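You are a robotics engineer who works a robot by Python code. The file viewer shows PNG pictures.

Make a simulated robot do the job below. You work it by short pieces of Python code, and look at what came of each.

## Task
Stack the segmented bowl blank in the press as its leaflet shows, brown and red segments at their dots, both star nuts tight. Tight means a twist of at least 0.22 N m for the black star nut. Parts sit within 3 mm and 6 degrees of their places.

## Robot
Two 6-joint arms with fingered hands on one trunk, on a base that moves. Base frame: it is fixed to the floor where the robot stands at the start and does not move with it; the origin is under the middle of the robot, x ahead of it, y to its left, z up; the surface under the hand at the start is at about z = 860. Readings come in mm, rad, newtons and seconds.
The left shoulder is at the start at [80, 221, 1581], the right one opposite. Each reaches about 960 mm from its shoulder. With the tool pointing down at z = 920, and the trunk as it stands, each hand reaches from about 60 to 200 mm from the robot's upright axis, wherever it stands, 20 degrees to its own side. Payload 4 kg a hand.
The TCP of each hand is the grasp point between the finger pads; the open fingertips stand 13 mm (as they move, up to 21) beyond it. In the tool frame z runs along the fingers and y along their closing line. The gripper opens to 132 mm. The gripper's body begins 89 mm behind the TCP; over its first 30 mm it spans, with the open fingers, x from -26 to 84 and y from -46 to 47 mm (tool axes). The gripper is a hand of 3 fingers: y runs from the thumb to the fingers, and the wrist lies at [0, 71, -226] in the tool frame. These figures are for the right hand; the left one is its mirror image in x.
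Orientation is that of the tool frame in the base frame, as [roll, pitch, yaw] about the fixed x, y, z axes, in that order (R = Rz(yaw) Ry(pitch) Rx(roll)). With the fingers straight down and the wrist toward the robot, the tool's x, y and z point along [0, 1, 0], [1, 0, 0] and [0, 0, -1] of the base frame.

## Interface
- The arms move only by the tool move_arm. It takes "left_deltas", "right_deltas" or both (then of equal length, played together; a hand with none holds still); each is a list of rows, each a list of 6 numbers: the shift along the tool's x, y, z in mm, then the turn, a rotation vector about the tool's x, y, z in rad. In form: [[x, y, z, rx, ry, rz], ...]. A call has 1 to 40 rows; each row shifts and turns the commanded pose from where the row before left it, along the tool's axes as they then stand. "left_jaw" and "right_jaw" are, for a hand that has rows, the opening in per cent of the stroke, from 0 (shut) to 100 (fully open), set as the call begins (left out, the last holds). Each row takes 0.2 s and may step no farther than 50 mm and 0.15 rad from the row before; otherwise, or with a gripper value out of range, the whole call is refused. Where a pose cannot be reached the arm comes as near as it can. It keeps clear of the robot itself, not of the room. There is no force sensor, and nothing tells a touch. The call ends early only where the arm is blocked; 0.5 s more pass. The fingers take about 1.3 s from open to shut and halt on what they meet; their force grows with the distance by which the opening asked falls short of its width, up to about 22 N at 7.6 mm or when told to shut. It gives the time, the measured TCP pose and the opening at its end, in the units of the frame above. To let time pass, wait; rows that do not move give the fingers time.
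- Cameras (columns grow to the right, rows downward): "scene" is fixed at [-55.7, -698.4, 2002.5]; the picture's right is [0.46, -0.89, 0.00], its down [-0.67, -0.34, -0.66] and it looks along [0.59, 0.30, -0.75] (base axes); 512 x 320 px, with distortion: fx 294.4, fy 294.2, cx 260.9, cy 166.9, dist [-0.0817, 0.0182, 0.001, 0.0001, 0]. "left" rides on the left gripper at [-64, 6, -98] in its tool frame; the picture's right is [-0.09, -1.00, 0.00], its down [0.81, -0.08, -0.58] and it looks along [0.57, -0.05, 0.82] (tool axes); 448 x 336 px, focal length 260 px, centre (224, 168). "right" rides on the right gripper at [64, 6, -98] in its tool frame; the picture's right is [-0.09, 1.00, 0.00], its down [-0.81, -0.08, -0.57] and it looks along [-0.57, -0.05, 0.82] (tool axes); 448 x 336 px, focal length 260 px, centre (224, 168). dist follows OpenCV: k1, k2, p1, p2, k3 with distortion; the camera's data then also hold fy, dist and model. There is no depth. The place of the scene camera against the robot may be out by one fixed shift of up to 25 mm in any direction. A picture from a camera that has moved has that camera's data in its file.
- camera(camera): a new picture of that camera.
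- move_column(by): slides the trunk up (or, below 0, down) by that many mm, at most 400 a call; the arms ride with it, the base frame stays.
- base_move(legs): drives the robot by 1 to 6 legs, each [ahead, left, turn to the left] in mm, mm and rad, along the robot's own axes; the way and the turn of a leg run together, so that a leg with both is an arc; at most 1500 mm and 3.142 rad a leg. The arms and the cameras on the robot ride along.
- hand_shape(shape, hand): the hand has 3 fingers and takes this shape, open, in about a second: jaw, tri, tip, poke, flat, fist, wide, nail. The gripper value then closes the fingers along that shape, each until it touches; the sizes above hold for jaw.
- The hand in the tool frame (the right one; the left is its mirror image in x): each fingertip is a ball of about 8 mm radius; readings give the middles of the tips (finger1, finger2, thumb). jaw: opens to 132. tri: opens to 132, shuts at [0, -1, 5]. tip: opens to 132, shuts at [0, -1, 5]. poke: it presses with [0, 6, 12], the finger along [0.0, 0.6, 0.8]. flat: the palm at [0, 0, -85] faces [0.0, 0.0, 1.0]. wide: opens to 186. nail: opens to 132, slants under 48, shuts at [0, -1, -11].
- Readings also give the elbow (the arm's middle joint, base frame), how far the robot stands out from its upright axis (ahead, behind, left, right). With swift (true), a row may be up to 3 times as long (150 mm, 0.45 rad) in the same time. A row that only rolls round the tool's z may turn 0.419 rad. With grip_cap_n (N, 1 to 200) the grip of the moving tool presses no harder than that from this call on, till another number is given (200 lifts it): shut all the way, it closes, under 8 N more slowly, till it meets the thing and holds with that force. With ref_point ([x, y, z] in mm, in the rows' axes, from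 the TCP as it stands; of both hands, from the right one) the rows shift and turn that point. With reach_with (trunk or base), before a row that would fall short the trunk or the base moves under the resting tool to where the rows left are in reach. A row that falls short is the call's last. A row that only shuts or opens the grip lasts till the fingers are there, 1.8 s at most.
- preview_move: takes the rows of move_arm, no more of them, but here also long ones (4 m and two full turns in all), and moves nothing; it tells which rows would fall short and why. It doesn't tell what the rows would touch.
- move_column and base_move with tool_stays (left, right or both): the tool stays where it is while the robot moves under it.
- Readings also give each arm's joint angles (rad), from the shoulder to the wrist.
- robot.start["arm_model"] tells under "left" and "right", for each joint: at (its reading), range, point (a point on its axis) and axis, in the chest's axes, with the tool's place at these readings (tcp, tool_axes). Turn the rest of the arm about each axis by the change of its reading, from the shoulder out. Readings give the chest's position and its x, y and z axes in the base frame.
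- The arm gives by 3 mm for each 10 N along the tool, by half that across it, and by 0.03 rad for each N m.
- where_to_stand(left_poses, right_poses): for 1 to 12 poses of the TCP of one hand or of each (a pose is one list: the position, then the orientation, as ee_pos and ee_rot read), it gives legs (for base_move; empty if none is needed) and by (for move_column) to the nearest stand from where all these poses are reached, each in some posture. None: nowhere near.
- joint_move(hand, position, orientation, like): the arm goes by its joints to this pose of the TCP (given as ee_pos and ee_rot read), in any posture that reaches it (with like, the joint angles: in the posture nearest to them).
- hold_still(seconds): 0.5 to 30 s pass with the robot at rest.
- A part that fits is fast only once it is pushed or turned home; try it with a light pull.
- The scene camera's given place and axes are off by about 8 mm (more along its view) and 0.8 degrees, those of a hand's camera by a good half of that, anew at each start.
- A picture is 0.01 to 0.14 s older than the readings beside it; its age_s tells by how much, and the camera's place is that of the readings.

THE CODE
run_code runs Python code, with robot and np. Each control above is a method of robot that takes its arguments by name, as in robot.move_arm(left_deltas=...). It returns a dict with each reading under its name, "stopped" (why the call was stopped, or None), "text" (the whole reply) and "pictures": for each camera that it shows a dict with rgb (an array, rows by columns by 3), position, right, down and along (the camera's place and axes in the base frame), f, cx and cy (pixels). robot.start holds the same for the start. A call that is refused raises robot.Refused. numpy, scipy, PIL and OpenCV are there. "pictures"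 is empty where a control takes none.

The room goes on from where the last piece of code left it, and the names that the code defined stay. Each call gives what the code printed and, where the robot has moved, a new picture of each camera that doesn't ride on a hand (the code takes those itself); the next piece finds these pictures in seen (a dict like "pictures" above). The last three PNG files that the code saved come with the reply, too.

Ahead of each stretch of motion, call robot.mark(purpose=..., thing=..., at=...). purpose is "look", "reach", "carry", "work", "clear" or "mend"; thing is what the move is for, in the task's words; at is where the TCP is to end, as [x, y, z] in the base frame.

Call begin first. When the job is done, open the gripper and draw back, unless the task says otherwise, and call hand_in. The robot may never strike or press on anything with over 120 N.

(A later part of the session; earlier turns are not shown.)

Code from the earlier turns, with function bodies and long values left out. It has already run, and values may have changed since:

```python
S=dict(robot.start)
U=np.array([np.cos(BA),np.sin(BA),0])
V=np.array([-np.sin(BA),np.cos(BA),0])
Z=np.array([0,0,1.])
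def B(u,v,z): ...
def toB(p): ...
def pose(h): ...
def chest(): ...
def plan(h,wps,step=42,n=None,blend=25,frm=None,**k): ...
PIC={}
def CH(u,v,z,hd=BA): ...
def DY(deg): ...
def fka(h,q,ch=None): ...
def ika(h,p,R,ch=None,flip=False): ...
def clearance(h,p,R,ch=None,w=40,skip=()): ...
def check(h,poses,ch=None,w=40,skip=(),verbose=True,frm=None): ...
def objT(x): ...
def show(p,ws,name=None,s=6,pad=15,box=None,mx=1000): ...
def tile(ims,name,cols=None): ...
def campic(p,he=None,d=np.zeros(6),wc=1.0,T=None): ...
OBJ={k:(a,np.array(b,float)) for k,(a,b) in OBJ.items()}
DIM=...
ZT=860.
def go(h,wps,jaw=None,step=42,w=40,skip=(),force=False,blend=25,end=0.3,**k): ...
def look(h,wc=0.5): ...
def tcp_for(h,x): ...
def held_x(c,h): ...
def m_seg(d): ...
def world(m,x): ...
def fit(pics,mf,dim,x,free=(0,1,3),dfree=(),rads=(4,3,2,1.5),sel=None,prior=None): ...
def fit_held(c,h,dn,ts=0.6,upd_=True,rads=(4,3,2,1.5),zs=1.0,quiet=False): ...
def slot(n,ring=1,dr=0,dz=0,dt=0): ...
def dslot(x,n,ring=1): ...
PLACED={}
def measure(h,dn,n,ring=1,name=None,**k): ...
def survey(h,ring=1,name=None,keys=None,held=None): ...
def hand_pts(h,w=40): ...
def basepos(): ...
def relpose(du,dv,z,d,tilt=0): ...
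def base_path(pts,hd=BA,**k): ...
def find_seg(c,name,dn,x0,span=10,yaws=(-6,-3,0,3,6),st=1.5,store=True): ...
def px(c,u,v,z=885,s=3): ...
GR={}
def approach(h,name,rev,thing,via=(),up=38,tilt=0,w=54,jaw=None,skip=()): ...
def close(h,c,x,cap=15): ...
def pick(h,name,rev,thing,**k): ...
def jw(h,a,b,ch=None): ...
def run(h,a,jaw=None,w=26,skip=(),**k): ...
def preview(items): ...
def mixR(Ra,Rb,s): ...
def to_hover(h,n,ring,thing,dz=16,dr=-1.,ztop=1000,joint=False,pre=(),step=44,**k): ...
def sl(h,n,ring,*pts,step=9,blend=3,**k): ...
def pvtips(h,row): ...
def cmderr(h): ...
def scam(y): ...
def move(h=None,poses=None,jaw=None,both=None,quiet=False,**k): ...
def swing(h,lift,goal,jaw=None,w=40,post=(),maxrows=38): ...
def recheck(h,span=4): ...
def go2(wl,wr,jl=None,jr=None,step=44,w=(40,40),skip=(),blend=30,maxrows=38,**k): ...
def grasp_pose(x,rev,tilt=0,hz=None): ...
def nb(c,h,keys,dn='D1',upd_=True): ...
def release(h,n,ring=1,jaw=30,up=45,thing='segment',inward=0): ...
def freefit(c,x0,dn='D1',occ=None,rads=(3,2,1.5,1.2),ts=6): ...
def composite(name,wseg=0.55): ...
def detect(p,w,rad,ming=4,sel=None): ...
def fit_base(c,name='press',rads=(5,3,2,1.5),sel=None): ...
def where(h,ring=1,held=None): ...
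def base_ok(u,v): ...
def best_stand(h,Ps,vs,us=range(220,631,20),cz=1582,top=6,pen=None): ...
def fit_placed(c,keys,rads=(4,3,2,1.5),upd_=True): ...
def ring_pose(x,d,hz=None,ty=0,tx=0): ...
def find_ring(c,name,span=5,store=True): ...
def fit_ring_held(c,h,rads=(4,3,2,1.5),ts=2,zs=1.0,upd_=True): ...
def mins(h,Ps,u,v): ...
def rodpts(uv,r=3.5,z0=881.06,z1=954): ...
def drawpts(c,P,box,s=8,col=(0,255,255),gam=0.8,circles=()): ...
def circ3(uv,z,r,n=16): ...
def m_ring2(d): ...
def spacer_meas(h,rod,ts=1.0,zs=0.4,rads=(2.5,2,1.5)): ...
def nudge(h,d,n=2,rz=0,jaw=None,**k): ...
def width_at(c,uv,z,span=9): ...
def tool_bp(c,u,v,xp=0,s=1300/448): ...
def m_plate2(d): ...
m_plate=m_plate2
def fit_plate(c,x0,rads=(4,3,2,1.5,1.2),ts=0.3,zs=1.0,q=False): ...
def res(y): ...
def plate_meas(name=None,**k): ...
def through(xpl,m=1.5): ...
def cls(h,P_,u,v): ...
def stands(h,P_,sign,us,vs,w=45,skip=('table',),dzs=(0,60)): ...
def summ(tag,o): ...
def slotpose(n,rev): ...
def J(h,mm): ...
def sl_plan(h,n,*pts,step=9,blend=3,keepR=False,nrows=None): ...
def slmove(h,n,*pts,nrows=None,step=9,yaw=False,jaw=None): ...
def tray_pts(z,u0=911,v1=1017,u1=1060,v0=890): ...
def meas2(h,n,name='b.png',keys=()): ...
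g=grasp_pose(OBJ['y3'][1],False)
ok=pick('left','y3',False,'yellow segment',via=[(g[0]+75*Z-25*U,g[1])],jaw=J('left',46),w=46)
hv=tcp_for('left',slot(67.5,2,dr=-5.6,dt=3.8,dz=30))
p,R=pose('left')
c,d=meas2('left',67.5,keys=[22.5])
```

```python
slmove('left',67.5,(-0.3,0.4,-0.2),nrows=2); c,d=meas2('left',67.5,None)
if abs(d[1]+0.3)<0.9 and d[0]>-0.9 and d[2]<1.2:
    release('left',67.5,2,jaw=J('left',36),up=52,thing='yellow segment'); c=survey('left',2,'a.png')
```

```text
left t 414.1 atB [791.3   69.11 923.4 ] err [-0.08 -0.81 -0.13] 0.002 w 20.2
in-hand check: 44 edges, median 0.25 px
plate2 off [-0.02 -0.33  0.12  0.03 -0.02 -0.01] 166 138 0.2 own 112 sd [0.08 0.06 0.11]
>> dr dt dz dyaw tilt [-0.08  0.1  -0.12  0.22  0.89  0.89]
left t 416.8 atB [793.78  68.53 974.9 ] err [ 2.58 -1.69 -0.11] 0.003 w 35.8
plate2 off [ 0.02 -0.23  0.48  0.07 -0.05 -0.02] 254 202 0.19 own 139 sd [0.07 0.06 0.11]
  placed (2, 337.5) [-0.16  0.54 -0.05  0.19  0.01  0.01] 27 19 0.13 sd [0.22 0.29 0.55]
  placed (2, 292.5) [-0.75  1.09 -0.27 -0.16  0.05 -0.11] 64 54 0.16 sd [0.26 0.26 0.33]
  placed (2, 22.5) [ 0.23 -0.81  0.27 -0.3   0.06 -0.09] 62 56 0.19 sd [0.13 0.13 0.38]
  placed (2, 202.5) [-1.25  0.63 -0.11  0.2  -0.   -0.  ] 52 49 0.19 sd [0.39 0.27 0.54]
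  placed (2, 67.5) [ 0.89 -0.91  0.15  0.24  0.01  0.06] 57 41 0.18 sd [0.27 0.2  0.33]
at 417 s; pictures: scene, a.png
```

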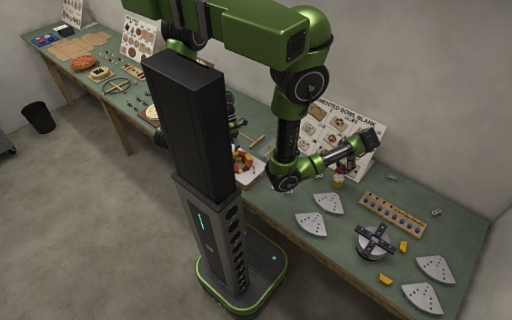

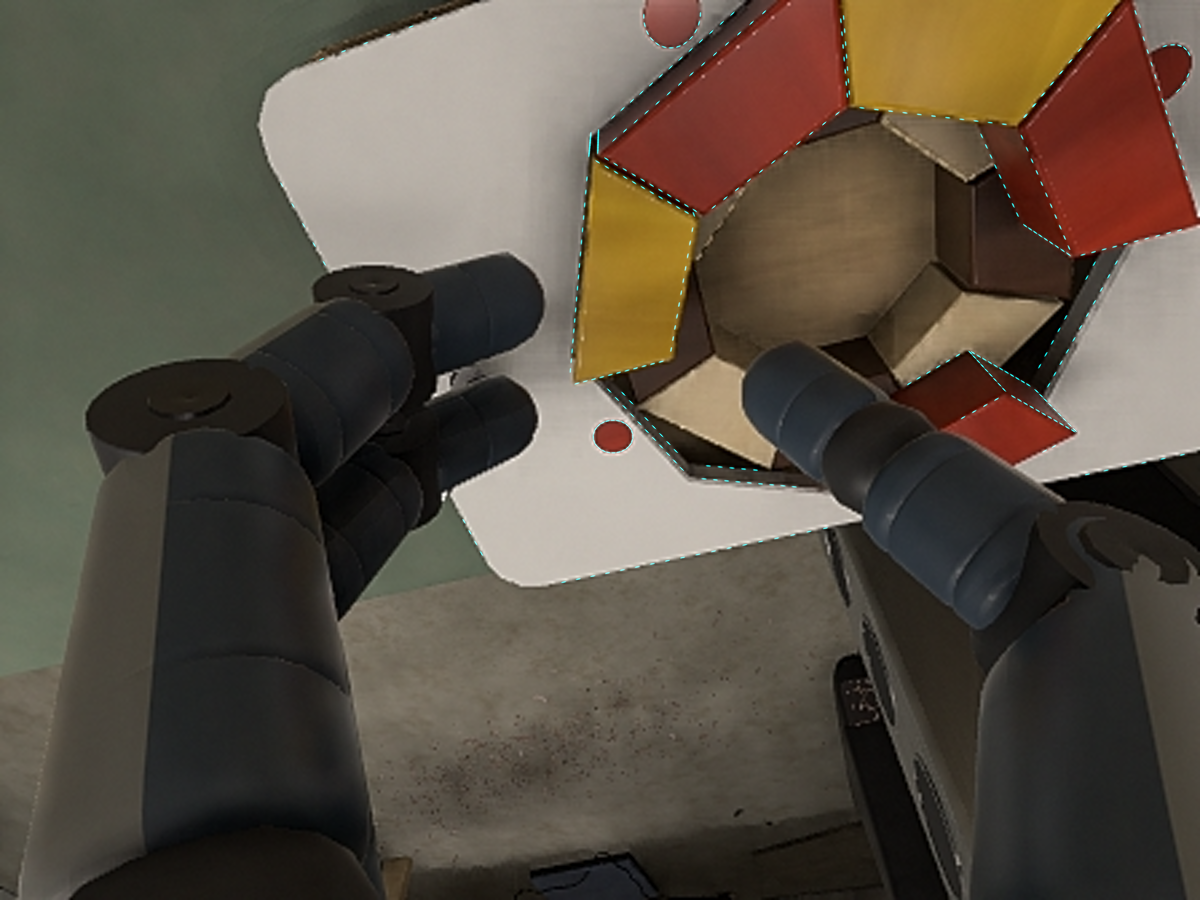

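```python
def arm_pts(h,p,R,w=40,ch=None):
    L,r=hand_pts(h,w); X=p+L@R.T; q,_=ika(h,p,R,ch); _,_,E,W=fka(h,q,ch); c_,C_=ch or chest(); Sh=c_+C_@np.array([74,220.8*(1 if h=='left' else -1),0.4])
    return np.vstack([X]+[W+(E-W)*t for t in (.25,.5,.75,1)]+[E+(Sh-E)*t for t in (.25,.5)]),np.r_[r,50,45,55,72,55,60]
def arms_gap(a,b,w=(40,40),ch=None):
    out=[]
    for (pa,Ra),(pb,Rb) in zip(a,b):
        X,r=arm_pts('left',pa,Ra,w[0],ch); Y,s=arm_pts('right',pb,Rb,w[1],ch); out.append((np.linalg.norm(X[:,None]-Y[None],axis=2)-r[:,None]-s[None]).min())
    return np.round(out)
cr=look('right'); xr,ir=fit_held(cr,'right','D2',rads=(4,3,2,1.5),ts=1.5,zs=0.4)
hv=tcp_for('right',slot(112.5,2,dr=-5.6,dt=3.8,dz=30)); p,R=pose('left'); pr,Rr=pose('right'); gL=relpose(340,500,1005,135)
wl=[(p+18*Z+45*U+20*V,mixR(R,gL[1],0.2)),gL]
wr=[(np.r_[hv[0][:2],985]+10*U-35*V,mixR(Rr,hv[1],0.95)),(hv[0]+8*Z,hv[1]),hv]
a=plan('left',wl,n=16,blend=30); b=plan('right',wr,n=16,blend=30); print(arms_gap(a,b)); check('left',a); check('right',b,w=22); print(preview({'left':a,'right':b}))
```

```text
held [ 965.91 -421.89  996.52   75.15    0.72   -0.97] in tool [ 0.55 -0.99 23.39] change [-0.21 -0.04  0.1  -0.03  0.74  0.15] 73 59 0.2
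[269. 251. 239. 234. 240. 258. 248. 221. 180. 142. 107.  75.  46.  29.  22.  25.]
left rows 16 dq 0.10 margin 0.01 clear 24 ('rodL', 0, 0) q [0.99, 0.03, 1.72, 0.71, -1.84, 1.53]
right rows 16 dq 0.18 margin 0.14 clear 29 ('rodR', 11, 10) q [-1.26, -0.06, 1.67, 0.47, -1.09, 2.33]
left hand would fall short: row 3, 4, 5, 6, 7, 8, 9, 10, 11, 12, 13, 14 (row 3: the arm would meet the robot's body; short by 3.0 mm and 0.017 rad; another posture of the arm reaches the last pose; with reach_with the robot looks for a place from which the rows are in reach)
left fingertips at the last pose, as now bent (base frame): [[978.0, 196.0, 1002.0], [958.0, 183.0, 1002.0], [996.0, 145.0, 1003.0]]
right fingertips at the last pose, as now bent (base frame): [[758.0, -116.0, 948.0], [735.0, -120.0, 948.0], [740.0, -83.0, 950.0]]
False
at 417 s; pictures: scene
```

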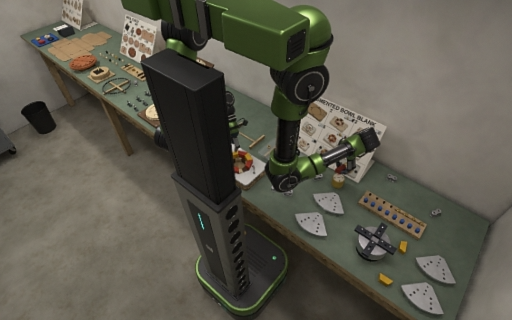

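```python
gL=relpose(380,540,1005,135)
wl=[(p+15*Z+150*U+20*V,mixR(R,gL[1],0.35)),gL]
a=plan('left',wl,n=17,blend=50); b=plan('right',wr,n=17,blend=30); print(arms_gap(a,b)); ok=check('left',a)&check('right',b,w=22)&preview({'left':a,'right':b}); print(ok)
if ok:
    robot.mark(purpose='carry',thing='red segment',at=tcp_for('right',slot(112.5,2))[0].tolist())
    move(both={'left':(a,None),'right':(b,None)})
    c,d=measure('right','D2',112.5,2,'b.png',rads=(3,2,1.5),ts=0.5,zs=0.2); o=nb(c,'right',[(2,67.5)],'D2')
```

```text
[271. 258. 253. 260. 244. 238. 243. 242. 204. 168. 135. 105.  79.  58.  49.  49.  56.]
left rows 17 dq 0.09 margin 0.09 clear 29 ('rodL', 0, 0) q [0.96, 0.18, 1.54, 0.71, -1.8, 1.52]
right rows 17 dq 0.16 margin 0.14 clear 27 ('rodR', 11, 11) q [-1.26, -0.06, 1.67, 0.47, -1.09, 2.33]
True
left t 421.6 atB [ 963.03  417.64 1008.2 ] err [-1.57  1.24  3.2 ] 0.007 w 35.8
right t 421.6 atB [750.96  63.03 953.3 ] err [ 3.22  0.56 -0.23] 0.006 w 21.1
held [751.88  64.13 929.27 113.01  -0.08   0.01] in tool [ 0.88 -1.07 23.43] change [ 0.28  0.21 -0.04  0.74 -0.2   0.17] 69 53 0.23
plate2 off [ 0.67 -0.07 -0.3  -0.05 -0.01  0.  ] 129 98 0.16 own 62 sd [0.1  0.06 0.19]
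>> dr dt dz dyaw tilt [-5.98  0.76 29.43  0.55 -0.09  0.01]
  placed (2, 67.5) [ 0.58 -0.4  -0.06 -0.54 -0.   -0.08] 54 37 0.29 sd [0.15 0.09 0.3 ]
at 422 s; pictures: scene, b.png
```

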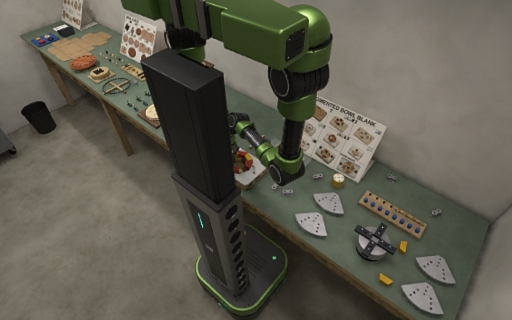

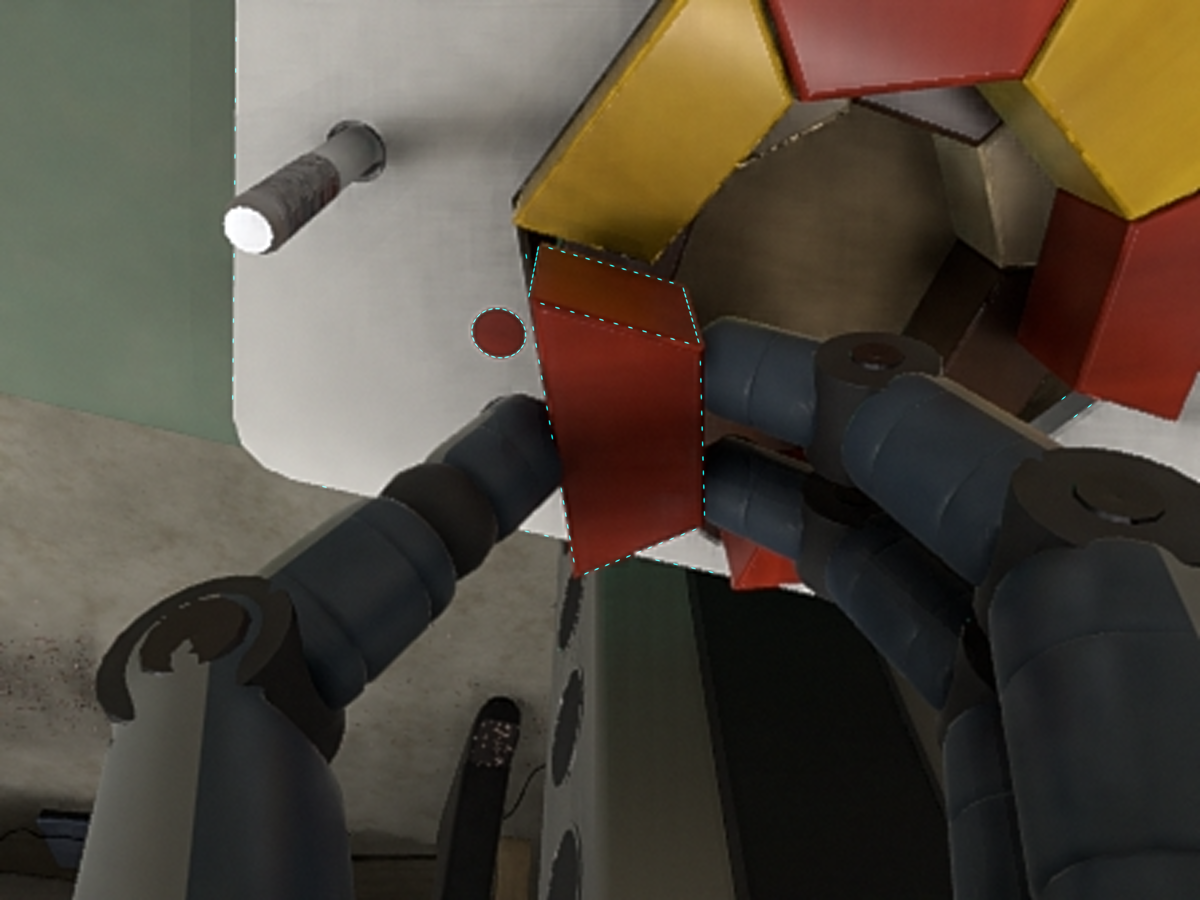

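```python
slmove('right',112.5,(-4.7,28.3,3.0),nrows=2); c,d=meas2('right',112.5,None)
def one_sided_clear(d,side,nbdt=0,nbdr=0):   # side=+1: away from the neighbour is +dt
    return 0.83+side*d[1]*0.924+d[0]*0.383-side*nbdt*0.924+nbdr*0.383, -(d[0]*0.707+side*d[1]*0.707-0.33)
cn,cw=one_sided_clear(d,1,-0.5); print(cn,cw)
if cn>1.0 and cw>0.6:
    slmove('right',112.5,(d[0],10,d[1]),(d[0]+0.2,3.2,d[1]-0.2),(-1.8,1.6,0.5),step=8); c,d=meas2('right',112.5,keys=[67.5])
```

```text
right t 422.6 atB [747.7  62.  952.9] err [-0.21 -1.36  1.03] 0.001 w 21.1
in-hand check: 76 edges, median 0.51 px
plate2 off [-0.67 -0.34  0.11 -0.02  0.01 -0.  ] 124 81 0.24 own 52 sd [0.11 0.07 0.19]
>> dr dt dz dyaw tilt [-5.25  2.99 28.92  0.53 -0.13 -0.03]
2.04288567519167 1.9288226848422423
right t 424.3 atB [745.89  66.01 923.6 ] err [-3.21 -0.97 -1.57] 0.001 w 20.8
in-hand check: 48 edges, median 0.55 px
plate2 off [-0.89 -0.25 -0.15 -0.   -0.03  0.03] 88 70 0.21 own 53 sd [0.12 0.07 0.18]
>> dr dt dz dyaw tilt [-1.3   2.14  0.23  0.48 -0.09 -0.05]
  placed (2, 67.5) [ 0.41 -1.32  0.25  0.13 -0.02 -0.35] 60 48 0.23 sd [0.12 0.08 0.24]
at 424 s; pictures: scene, b.png
```

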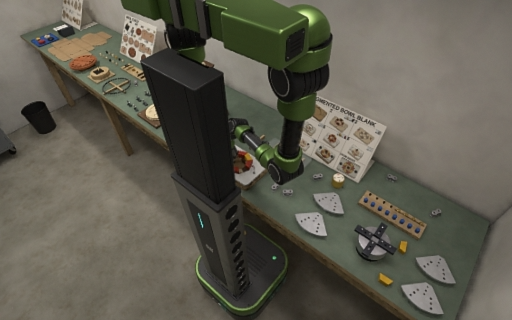

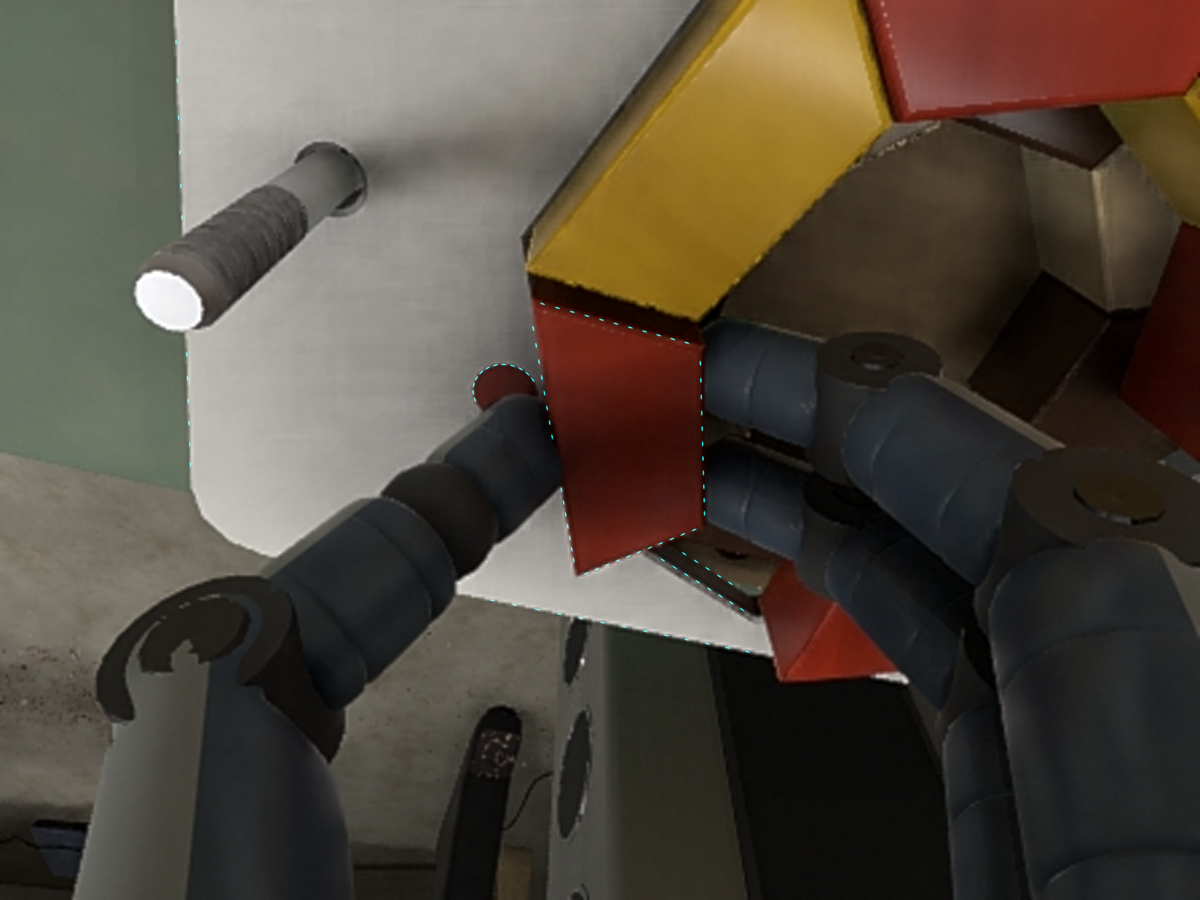

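```python
slmove('right',112.5,(-0.3,0.4,-0.2),nrows=2); c,d=meas2('right',112.5,None)
if abs(d[1]+0.3)<0.9 and d[0]>-0.9 and d[2]<1.2:
    release('right',112.5,2,jaw=J('right',36),up=55,thing='red segment'); c=survey('right',2,'a.png')
```

```text
right t 425.2 atB [748.98  68.74 925.7 ] err [-0.22  0.11  1.73] 0.001 w 20.8
in-hand check: 50 edges, median 0.58 px
plate2 off [ 0.33  0.37  0.73  0.01 -0.    0.  ] 101 76 0.22 own 53 sd [0.13 0.07 0.19]
>> dr dt dz dyaw tilt [-0.   -0.1   1.17  0.52 -0.11  0.03]
right t 428.0 atB [746.28  70.29 979.8 ] err [-2.7   1.4   0.06] 0.002 w 37.2
plate2 off [-0.46  0.47 -0.01  0.03  0.04  0.02] 211 141 0.3 own 80 sd [0.1  0.07 0.16]
  placed (2, 337.5) [-0.59  0.63 -0.2  -0.28  0.01 -0.04] 47 38 0.13 sd [0.1  0.37 0.48]
  placed (2, 292.5) [-0.76  1.15 -0.32 -0.23  0.06  0.01] 63 54 0.18 sd [0.17 0.37 0.49]
  placed (2, 22.5) [ 0.16 -0.98 -0.    2.05  0.01  0.01] 20 10 0.42 sd [0.17 0.35 0.58]
  placed (2, 202.5) [-0.66  0.57 -0.01  0.21  0.   -0.  ] 4 4 0.06 sd [2.99 0.7  6.36]
  placed (2, 67.5) [ 0.45 -0.66  0.19 -1.23  0.   -0.06] 51 29 0.41 sd [0.16 0.13 0.47]
  placed (2, 112.5) [-0.35 -0.81 -0.03 -0.35 -0.   -0.01] 40 40 0.17 sd [0.3  0.17 0.34]
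at 428 s; pictures: scene, a.png
```

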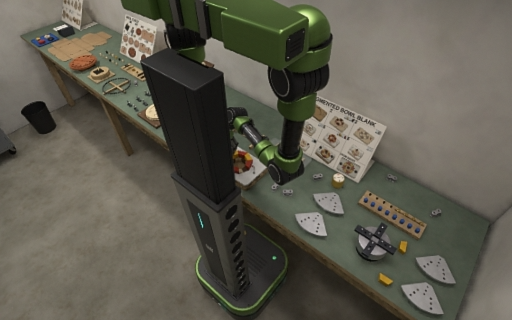

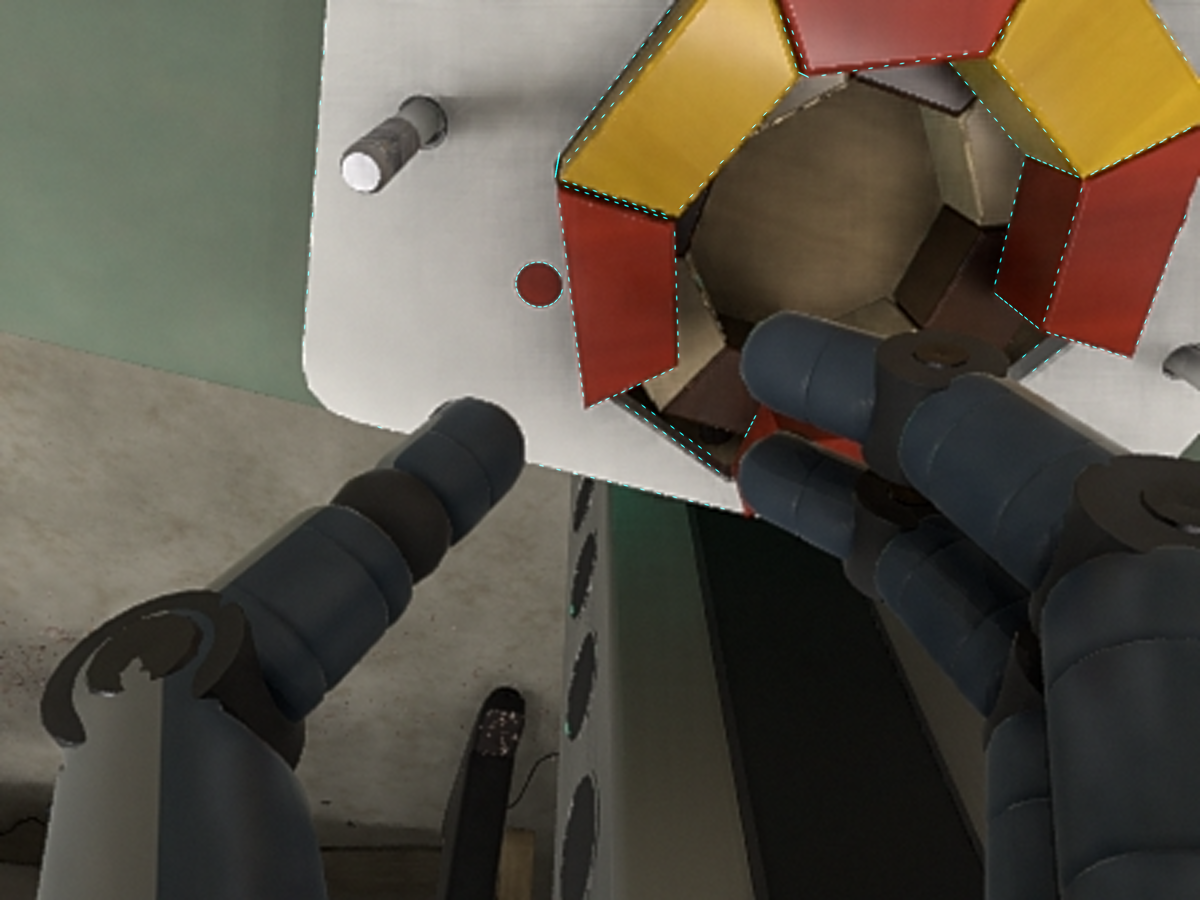

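```python
g2=grasp_pose(OBJ['y2'][1],False); g1=grasp_pose(OBJ['y1'][1],False); res=[]
for u in (420,460,500,540,580,620):
  for v in (-600,-630,-660,-690):
    ch=CH(u,v,1582); ml=min(ika('left',g2[0]+z*Z,g2[1],ch)[1] for z in (0,70)); m1=min(ika('right',g1[0]+z*Z,g1[1],ch)[1] for z in (0,100))
    best=(-99,)
    for du in (380,440,500):
      for vv in (-900,-860,-820):
        for d in (-90,-110):
          w_=(B(u+du,vv,1020),DY(d)); mr=ika('right',*w_,ch)[1]
          if mr<0.06: continue
          gap=min(arms_gap([(g2[0]+z*Z,g2[1])],[w_],ch=ch)[0] for z in (0,80)); cw=clearance('right',*w_,ch,40)[0]
          best=max(best,(min(gap,cw),du,vv,d,gap,round(cw)))
    print(u,v,'%.2f %.2f'%(ml,m1),best,'cl',round(clearance('left',*g2,ch,40,skip=('table',))[0]),round(clearance('right',*g1,ch,40,skip=('table',))[0]))
```

```text
420 -600 0.13 0.13 (np.float64(28.0), 440, -900, -110, np.float64(28.0), 35) cl 11 6
420 -630 0.08 0.18 (np.float64(28.0), 440, -900, -110, np.float64(28.0), 35) cl 11 6
420 -660 0.04 0.23 (np.float64(35.0), 500, -900, -110, np.float64(35.0), 35) cl 11 6
420 -690 0.00 0.27 (np.float64(35.28182392420058), 500, -900, -110, np.float64(47.0), 35) cl 11 6
460 -600 0.15 0.11 (np.float64(14.0), 380, -900, -110, np.float64(14.0), 35) cl 11 6
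460 -630 0.11 0.17 (np.float64(23.0), 440, -900, -110, np.float64(23.0), 35) cl 11 6
460 -660 0.07 0.22 (np.float64(35.28182392420047), 440, -900, -110, np.float64(37.0), 35) cl 11 6
460 -690 0.03 0.27 (np.float64(35.28182392420047), 500, -900, -110, np.float64(39.0), 35) cl 11 6
500 -600 0.18 0.11 (np.float64(9.0), 380, -900, -110, np.float64(9.0), 35) cl 11 6
500 -630 0.14 0.17 (np.float64(24.0), 380, -900, -110, np.float64(24.0), 35) cl 11 6
500 -660 0.10 0.23 (np.float64(35.0), 380, -900, -110, np.float64(35.0), 35) cl 11 6
500 -690 0.07 0.29 (np.float64(35.28182392420047), 380, -900, -110, np.float64(41.0), 35) cl 11 6
540 -600 0.21 0.10 (np.float64(-9.0), 380, -900, -110, np.float64(-9.0), 35) cl 11 6
540 -630 0.18 0.17 (np.float64(5.0), 380, -900, -110, np.float64(5.0), 35) cl 11 6
540 -660 0.15 0.24 (np.float64(21.0), 380, -900, -110, np.float64(21.0), 35) cl 11 6
540 -690 0.13 0.31 (np.float64(35.28182392420058), 380, -900, -110, np.float64(38.0), 35) cl 11 6
580 -600 0.26 0.11 (np.float64(-33.0), 380, -900, -110, np.float64(-33.0), 35) cl 11 6
580 -630 0.23 0.19 (np.float64(-13.0), 380, -900, -110, np.float64(-13.0), 35) cl 11 6
580 -660 0.21 0.27 (np.float64(9.0), 380, -900, -110, np.float64(9.0), 35) cl 11 6
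580 -690 0.19 0.35 (np.float64(30.0), 380, -900, -110, np.float64(30.0), 35) cl 11 6
620 -600 0.31 0.12 (np.float64(-55.0), 380, -820, -110, np.float64(-55.0), 104) cl 11 6
620 -630 0.29 0.21 (np.float64(-37.0), 380, -820, -110, np.float64(-37.0), 104) cl 11 6
620 -660 0.27 0.31 (np.float64(-14.0), 380, -860, -110, np.float64(-14.0), 75) cl 11 6
620 -690 0.26 0.40 (np.float64(12.0), 380, -900, -110, np.float64(12.0), 35) cl 11 6
at 428 s; pictures: none, as the robot has not moved
```

```python
ST=(432,-618); x2=OBJ['y2'][1]; p,R=pose('left'); pr,Rr=pose('right')
gL=relpose(x2[0]-ST[0],x2[1]-ST[1],978,8); gR=relpose(440,-255,1020,-110)
wl=[(relpose(430,150,1005,90)[0],DY(75)),gL]; wr=[(pr+18*Z-30*V+20*U,mixR(Rr,gR[1],0.08)),(relpose(380,-120,1015,0)[0],mixR(Rr,gR[1],0.75)),gR]
n=24; a=plan('left',wl,n=n,blend=120); b=plan('right',wr,n=16,blend=60); b=b+[b[-1]]*(n-len(b))
print(arms_gap(a,b)); ok=check('left',a)&check('right',b)&preview({'left':a,'right':b}); print(ok, max(np.linalg.norm(q[0]-r[0]) for q,r in zip(a,a[1:])))
```

```text
[ 40.  48.  71.  99. 131. 165. 201. 208. 194. 184. 178. 178. 186. 196. 181. 159. 130. 107.  92.  83.  70.  46.  26.  15.]
left rows 24 dq 0.10 margin 0.11 clear 26 ('knob', 0, 17) q [-0.98, 0.26, 1.35, 0.65, -1.89, 1.23]
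right rows 24 dq 0.14 margin 0.30 clear 40 ('rodL', 21, 0) q [0.3, -0.07, 1.87, 0.71, -1.71, 1.76]
True 35.1525829776079
at 428 s; pictures: scene
```

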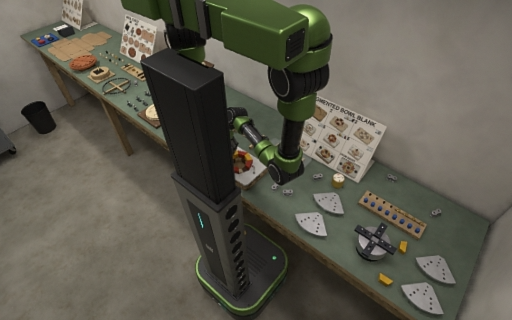

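```python
gL=relpose(x2[0]-ST[0]-5,x2[1]-ST[1]+30,980,12); wl=[(relpose(430,150,1005,90)[0],DY(75)),gL]
n=21; a=plan('left',wl,n=n,blend=120); b=plan('right',wr,n=15,blend=60); b=b+[b[-1]]*(n-len(b))
print(arms_gap(a,b)); ok=check('left',a)&check('right',b)&preview({'left':a,'right':b}); assert ok
robot.mark(purpose='reach',thing='yellow segment',at=g2[0].tolist())
move(both={'left':(a,J('left',42)),'right':(b,J('right',38))})
base_path([ST])
cl=look('left'); x,i=find_seg(cl,'y2','D2',OBJ['y2'][1],8)
cr=look('right'); x1,i1=find_seg(cr,'y1','D2',OBJ['y1'][1],8,store=False)
tile([show(cl,i['w'],box=(0,0,448,336),mx=900),show(cr,i1['w'],box=(0,0,448,336),mx=900)],'a.png')
```

```text
[ 40.  49.  75. 106. 141. 179. 206. 189. 174. 164. 163. 172. 178. 164. 144. 118. 104.  96.  80.  61.  49.]
left rows 21 dq 0.12 margin 0.11 clear 28 ('knob', 0, 15) q [-0.94, 0.16, 1.48, 0.67, -1.9, 1.28]
right rows 21 dq 0.15 margin 0.30 clear 41 ('rodL', 21, 0) q [0.3, -0.07, 1.87, 0.71, -1.71, 1.76]
left t 433.5 atB [ 854.51 -275.17  977.6 ] err [ 1.35 -2.1  -2.4 ] 0.011 w 41.9
right t 433.5 atB [1026.65 -376.62 1020.7 ] err [2.04 1.98 0.7 ] 0.006 w 38.9
t 437.2 base [ 429.55 -622.18] -0.236 L [ 691.95 -776.44  979.  ] R [ 865.29 -881.92 1020.4 ]
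y2 [ 704.89 -797.44  859.48    1.72] 46 40 0.2 sd [0.1  0.26 0.69 0.42]
y1 [ 881.18 -794.27  859.08  -76.6 ] 87 84 0.11 sd [0.16 0.29 0.56 0.51]
at 437 s; pictures: scene, a.png
```

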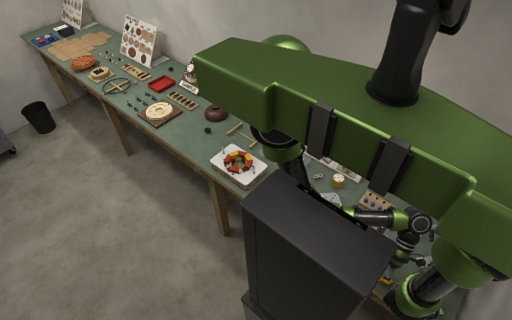

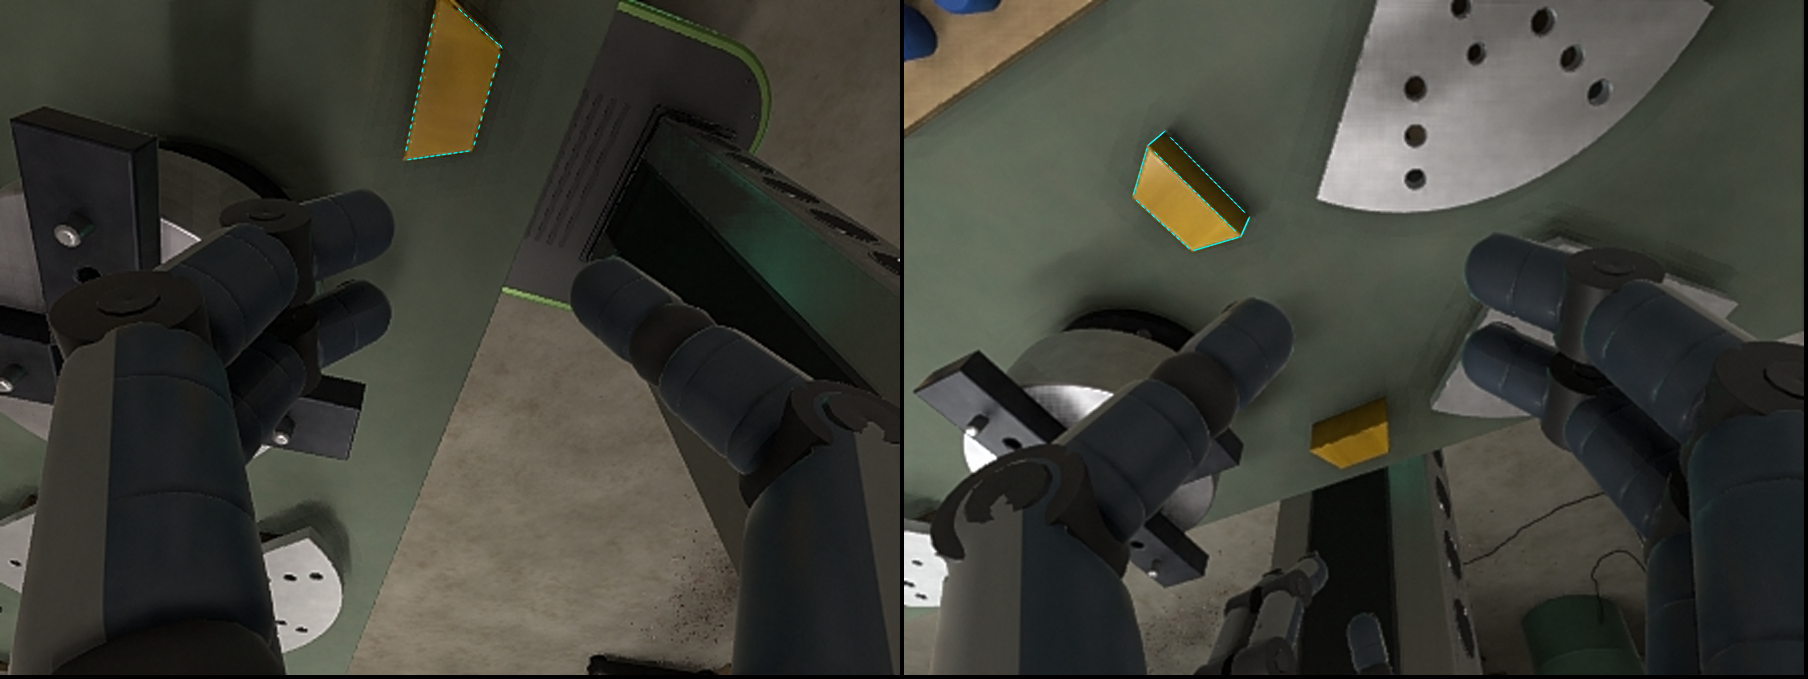

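```python
OBJ['y1']=('D2',np.r_[x1[:2],ZT,x1[3]]); OBJ['y2']=('D2',np.array([705.2,-797.45,ZT,0.7]))
g=grasp_pose(OBJ['y2'][1],False); print(arms_gap([(g[0]+z*Z,g[1]) for z in (0,40,70)],[pose('right')]*3))
ok=pick('left','y2',False,'yellow segment',up=55,w=42); print(ok,S['left_fingertips'])
```

```text
[22. 18. 18.]
left rows 5 dq 0.15 margin 0.11 clear 8 ('table', 0, 4) q [-0.96, 0.33, 0.95, 0.57, -1.7, 0.94]
left t 438.8 atB [ 706.29 -795.38  883.7 ] err [0.59 2.06 1.35] 0.003 w 41.9
y2 [ 705.1  -796.95  859.84    1.82] 77 50 0.36 sd [0.13 0.18 0.35 0.32]
to go [-1.77 -0.66  0.76] yaw 1.2 good True
grip left t 440.4 w 21.0 [[-11.4, 18.8, 4.1], [11.9, 17.1, 5.3], [0.1, -18.1, 2.4]] [ 706.35 -795.17  883.4 ]
held [ 705.65 -797.3   860.64    1.67   -0.06    0.24] in tool [-2.32 -0.67 22.21] change [ 0.51 -0.54  1.07 -0.16 -0.04  0.24] 73 47 0.35
True [[-11.4, 18.8, 4.1], [11.9, 17.1, 5.3], [0.1, -18.1, 2.4]]
at 440 s; pictures: scene, a.png
```

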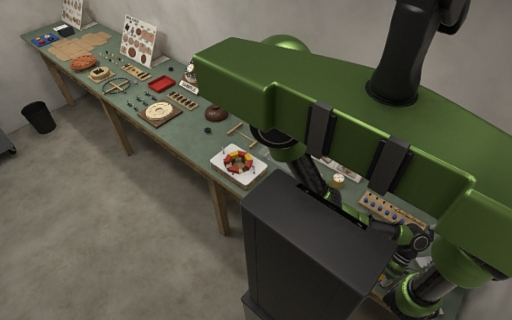

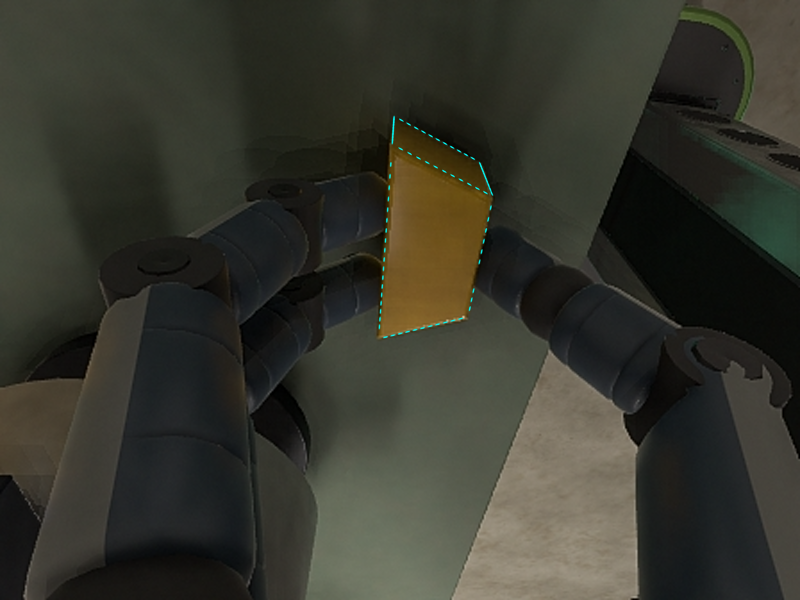

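```python
ST=(380,-175); b=basepos(); sh=B(b[0]-ST[0],b[1]-ST[1],0)-B(0,0,0)
hv=tcp_for('left',slot(157.5,2,dr=5,dz=78)); gL=(hv[0]+sh,hv[1]); p,R=pose('left'); pr,Rr=pose('right')
g=grasp_pose(OBJ['y1'][1],False,(0,0,0,1.5)); GR['right']=('y1',False,(0,0,0,1.5))
wl=[(p+95*Z-8*U+5*V,mixR(R,gL[1],0.03)),(B(700,-690,998),mixR(R,gL[1],0.25)),gL]
a=plan('left',wl,step=44,blend=25); n=len(a); bb=plan('right',[(g[0]+75*Z-4*V,g[1]),(g[0]+18*Z,g[1])],n=9,blend=25); bb=[(pr,Rr)]*(n-9)+bb
print(n,arms_gap(a,bb)); ok=check('left',a,w=22,skip=('table',))&check('right',bb,w=38)&preview({'left':a,'right':bb}); assert ok
robot.mark(purpose='reach',thing='yellow segment',at=g[0].tolist())
move(both={'left':(a,None),'right':(bb,None)})
ok,good,c,x=recheck('right')
if good:
    g=grasp_pose(x,False,(0,0,0,1.5)); p,R=pose('right'); go('right',[(g[0],R)],step=8,w=38)
    ok,good,c,x=recheck('right')
    if ok:
        xx=x.copy(); xx[:2]+=1.5*np.array([np.cos(np.radians(x[3])),np.sin(np.radians(x[3]))])
        c=close('right',c,xx); show(c,world(m_seg(DIM['D2']),held_x(c,'right')),'a.png',box=(0,0,448,336),mx=900)
```

```text
24 [ 24.  26.  37.  66.  94. 109. 123. 135. 150. 166. 184. 205. 227. 236. 246. 250. 251. 252. 255. 260. 268. 284. 301. 310.]
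left rows 24 dq 0.19 margin 0.09 clear 17 ('chuckB', 7, 0) q [0.13, -0.51, 2.16, 0.38, -1.06, 2.53]
right rows 24 dq 0.11 margin 0.23 clear 16 ('jawplate2', 12, 23) q [0.04, 0.07, 1.37, 0.67, -1.65, 1.26]
left t 446.2 atB [ 761.34 -408.4   998.4 ] err [-1.97 -1.61 -1.94] 0.007 w 20.9
right t 446.2 atB [ 881.25 -795.42  897.4 ] err [-0.4   0.8  -2.95] 0.004 w 38.9
y1 [ 880.93 -794.76  859.61  -76.56] 80 66 0.18 sd [0.15 0.07 0.28 0.21]
to go [-0.83  0.85 14.98] yaw 0.2 good True
right rows 4 dq 0.02 margin 0.38 clear 5 ('jawplate2', 14, 3) q [0.05, 0.08, 1.3, 0.67, -1.6, 1.22]
right t 447.5 atB [ 881.19 -797.48  883.6 ] err [-0.21 -0.77  1.25] 0.001 w 38.9
y1 [ 881.34 -794.41  859.16  -76.79] 79 58 0.21 sd [0.14 0.06 0.24 0.2 ]
to go [ 0.45 -0.75  1.69] yaw 0.0 good True
grip right t 448.9 w 23.0 [[12.3, 16.5, 5.3], [-11.5, 17.0, 4.7], [0.6, -19.3, 2.7]] [ 881.19 -797.48  883.5 ]
held [ 881.51 -796.    859.65  -76.46    0.01   -0.15] in tool [ 0.3  -1.22 24.28] change [-0.17 -0.11  0.6   0.33 -0.05 -0.15] 74 49 0.3
at 449 s; pictures: scene, a.png
```

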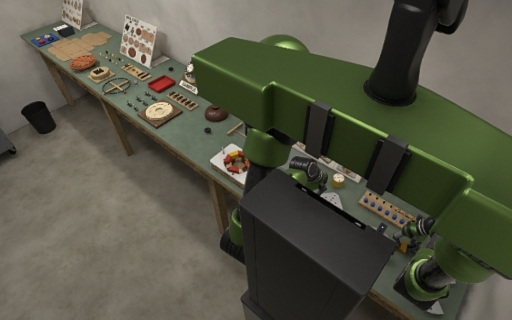

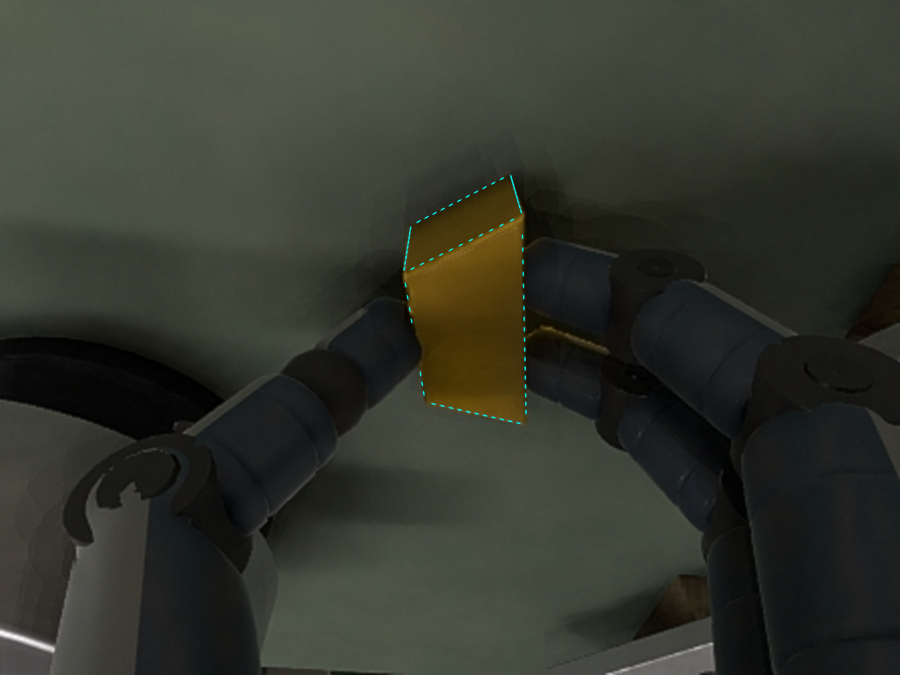

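```python
p,R=pose('right'); robot.mark(purpose='carry',thing='yellow segment',at=tcp_for('left',slot(157.5,2))[0].tolist())
go('right',[(p+70*Z-3*V,R),relpose(420,-175,1005,-98)],step=38,w=24,blend=25,skip=('table',))
base_path([ST])
c,d=measure('left','D2',157.5,2,'b.png',rads=(5,4,3,2,1.5),ts=2,zs=0.5); o=nb(c,'left',[(2,112.5),(2,202.5)],'D2')
```

```text
right rows 7 dq 0.14 margin 0.24 clear 19 ('jawplate2', 13, 0) q [0.06, -0.12, 1.87, 0.7, -1.67, 1.74]
right t 450.9 atB [ 847.95 -797.68 1006.2 ] err [-1.48 -0.58  1.2 ] 0.002 w 23.0
t 454.2 base [ 374.8  -181.17] -0.207 L [702.86  41.1  997.4 ] R [ 799.52 -343.6  1005.6 ]
held [705.67  43.75 975.71 158.79   1.43  -0.07] in tool [-2.4  -1.36 22.23] change [ 0.67 -0.19 -0.03  0.    1.27 -0.36] 73 57 0.18
plate2 off [ 0.53  0.27  0.03  0.02  0.02 -0.02] 147 70 0.6 own 54 sd [0.1  0.19 0.22]
>> dr dt dz dyaw tilt [14.84  2.68 75.56  1.26  1.45 -0.08]
  placed (2, 112.5) [-0.11  0.16  0.01 -0.49 -0.01 -0.02] 49 44 0.15 sd [0.15 0.18 0.53]
  placed (2, 202.5) [-1.09  1.05 -0.   -0.18 -0.    0.01] 6 6 0.13 sd [1.16 2.77 3.4 ]
at 454 s; pictures: scene, b.png
```

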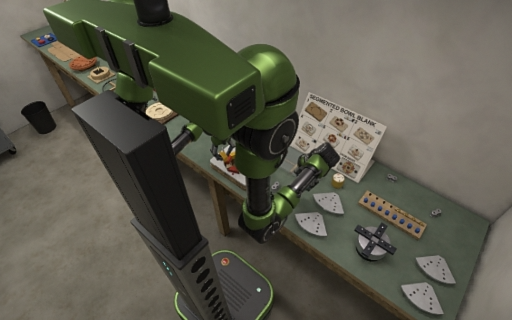

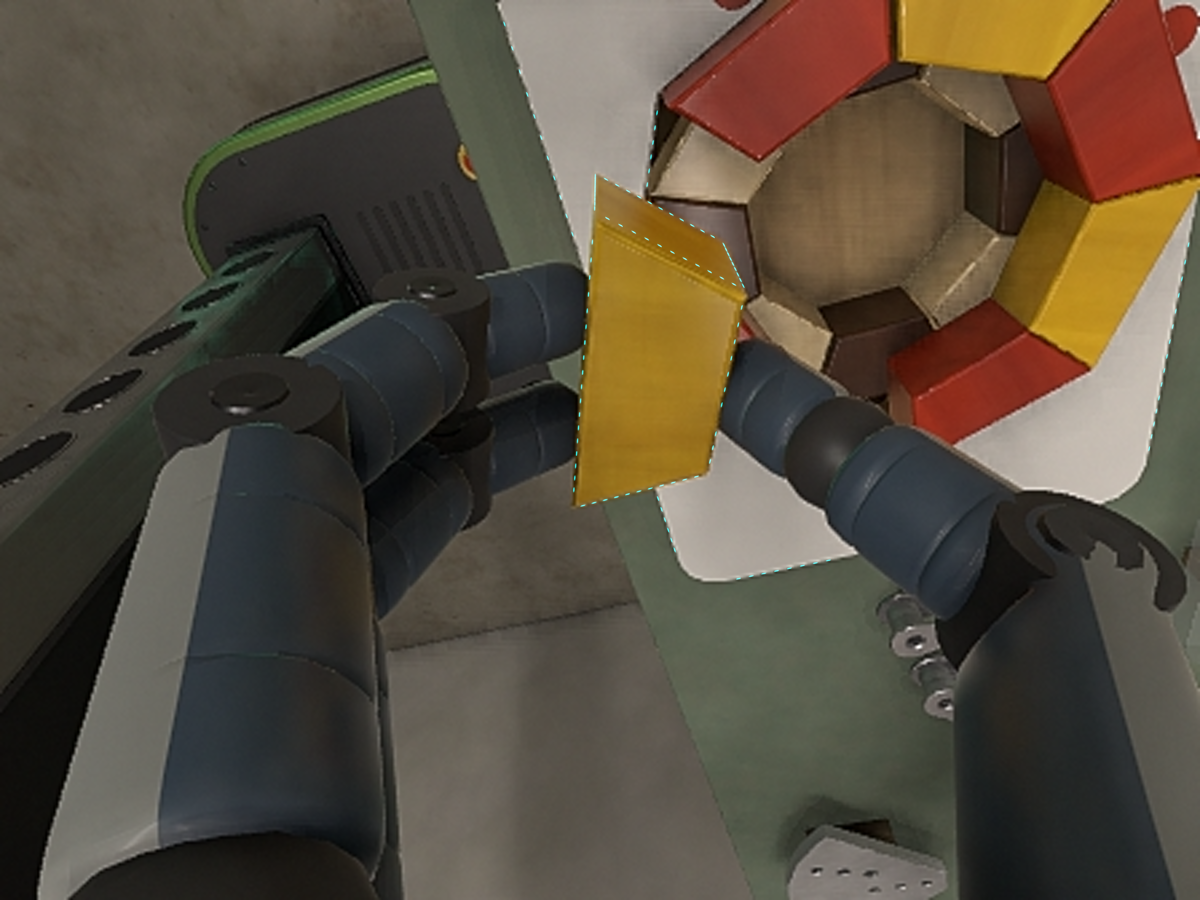

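```python
def plate_only(c,h=None):
    c=dict(c,occm=0.6); x0=np.r_[OBJ['plate2'][1],0,0]
    x,_,i=fit([c],m_plate,DIM['plate'],x0,range(6),rads=(5,3,2,1.5),prior=lambda x:np.r_[x[4:6]/0.1,(x[:3]-x0[:3])/1.0,(x[3]-x0[3])/0.1])
    t,R=objT(x); t0,R0=objT(OBJ['plate2'][1]); Q=R0@R.T; p,Rt=c['T']; return campic(c,T=(Q@(p-t)+t0,Q@Rt)),x-x0,i
views=[]
for n in list(PIC)[-75:]:
    p=PIC[n]
    if 'occ' not in p or 'hand' not in p: continue
    cc=campic(p,wc=0.5); tb=toB(cc['T'][0])
    if abs(tb[0]-770)<90 and abs(tb[1]-20)<90 and tb[2]>945 and len(p['occ'])>=9:
        cc,off,i=plate_only(cc); views.append(cc); print(n,tb.round(),len(p['occ'])-8,off,i['n'],i['inl'],i['sd'][:3])
```

```text
r91 [823.  -1. 972.] 1 [ 0.67  0.32  0.63 -0.14  0.03  0.05] 159 156 [0.05 0.07 0.1 ]
l51 [785. -29. 953.] 2 [ 0.59 -0.55 -0.54 -0.06  0.02 -0.07] 118 114 [0.07 0.08 0.08]
l55 [790. -33. 978.] 2 [ 0.01 -0.56  0.18 -0.06  0.07 -0.03] 142 141 [0.07 0.07 0.1 ]
r96 [817.  45. 952.] 3 [ 1.78 -0.63 -0.22 -0.02 -0.   -0.02] 85 82 [0.07 0.16 0.13]
r100 [823.  45. 975.] 3 [ 0.35  0.37  0.   -0.01  0.01  0.  ] 145 143 [0.07 0.08 0.11]
l65 [720.  -2. 972.] 4 [-0.11 -0.33  0.49  0.01  0.01 -0.01] 112 112 [0.08 0.11 0.14]
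l69 [788.  67. 952.] 5 [ 0.2  -0.45  0.5   0.04 -0.03 -0.06] 79 78 [0.1  0.11 0.13]
l72 [794.  69. 974.] 5 [ 0.04 -0.26  0.53  0.07 -0.05 -0.05] 139 134 [0.07 0.07 0.11]
r107 [751.  63. 953.] 6 [ 0.74 -0.06 -0.26 -0.03 -0.01  0.01] 52 52 [0.18 0.08 0.24]
r108 [747.  63. 953.] 6 [-0.53 -0.35  0.21  0.02  0.03  0.  ] 48 48 [0.19 0.08 0.24]
r111 [747.  70. 980.] 6 [-0.45  0.49  0.13  0.03  0.03  0.  ] 79 74 [0.18 0.09 0.26]
l76 [704.  42. 998.] 7 [ 0.52  0.53  0.08  0.03  0.   -0.  ] 54 46 [0.11 0.32 0.26]
at 454 s; pictures: none, as the robot has not moved
```

```python
order=[337.5,292.5,22.5,202.5,67.5,112.5]; first={337.5:'l55',292.5:'l55',22.5:'r100',202.5:'l65',67.5:'l72',112.5:'r111'}; vn=[v['name'] for v in views]
NEW={}
for n in order:
    k=(2,n); vs=[]
    for v in views[vn.index(first[n]):]:
        oc=[o for o in v['occ'] if np.linalg.norm(o[0][:3]-PLACED[k][:3])>6]; vs.append(dict(v,occ=oc,occm=0.3))
    x0=slot(n,2); x,dd,i=fit(vs,m_seg,DIM['D2'],x0,(0,1,2,3),rads=(4,3,2,1.5)); NEW[k]=x
    print(n,len(vs),dslot(np.r_[x,0,0],n,2)[:4],i['n'],i['inl'],i['med'],i['sd'])
```

```text
337.5 10 [-0.3  -0.19 -1.34  0.1 ] 385 289 0.26 [0.03 0.05 0.08 0.14]
292.5 10 [-0.47  0.53 -1.03 -0.16] 413 312 0.27 [0.05 0.05 0.09 0.14]
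22.5 8 [-0.43 -0.77 -1.05 -0.47] 350 196 0.4 [0.04 0.05 0.09 0.17]
202.5 7 [-0.39  0.84 -1.22  0.42] 207 171 0.2 [0.07 0.06 0.15 0.21]
67.5 5 [ 0.55 -0.6   0.01 -0.5 ] 213 117 0.43 [0.07 0.05 0.19 0.2 ]
112.5 2 [-0.41  0.25 -1.33 -0.17] 98 78 0.16 [0.09 0.08 0.33 0.3 ]
at 454 s; pictures: none, as the robot has not moved
```

```python
for n in order:
    k=(2,n); vs=[]
    for v in views[vn.index(first[n]):]:
        oc=[o for o in v['occ'] if np.linalg.norm(o[0][:3]-PLACED[k][:3])>6]; vs.append(dict(v,occ=oc,occm=0.3))
    x,dd,i=fit(vs,m_seg,DIM['D2'],np.r_[NEW[k],0,0],range(6),rads=(4,3,2,1.5)); t,R=objT(x); a=np.radians(n); er=np.cos(a)*U+np.sin(a)*V; et=-np.sin(a)*U+np.cos(a)*V
    print(n,dslot(x,n,2)[:4],'lean out %.2f along %.2f'%(np.degrees(R[:,2]@er),np.degrees(R[:,2]@et)),'top centre z %.2f'%(t+R[:,2]*25.7)[2],i['n'],i['inl'],i['med'],i['sd'][3:])
v=views[vn.index('r111')]; v2=views[vn.index('l72')]; v3=views[-1]
tile([drawpts(v,[],(190,0,330,100),7,gam=0.7),drawpts(v2,[],(200,20,300,160),6,gam=0.7),drawpts(v3,[],(300,0,448,90),7,gam=0.7)],'a.png',2)
```

```text
337.5 [-0.36  0.2  -1.27  0.16] lean out 0.21 along -1.54 top centre z 924.55 411 300 0.26 [0.13 0.41 0.2 ]
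292.5 [-0.51  0.5  -1.01 -0.15] lean out 0.13 along 0.12 top centre z 924.82 419 323 0.26 [0.15 0.33 0.24]
22.5 [ 0.02 -0.88 -1.15 -0.48] lean out -1.21 along 0.31 top centre z 924.68 343 209 0.36 [0.17 0.38 0.27]
202.5 [-0.63  0.73 -1.09  0.34] lean out 0.68 along 0.37 top centre z 924.74 209 173 0.21 [0.23 0.4  0.56]
67.5 [ 0.54  2.11 -2.42 -1.04] lean out -3.05 along -7.24 top centre z 923.17 267 152 0.4 [0.18 0.7  0.26]
112.5 [-0.51 -0.89 -0.73 -0.27] lean out 0.25 along 3.03 top centre z 925.07 103 90 0.21 [0.28 0.83 0.46]
at 454 s; pictures: a.png
```

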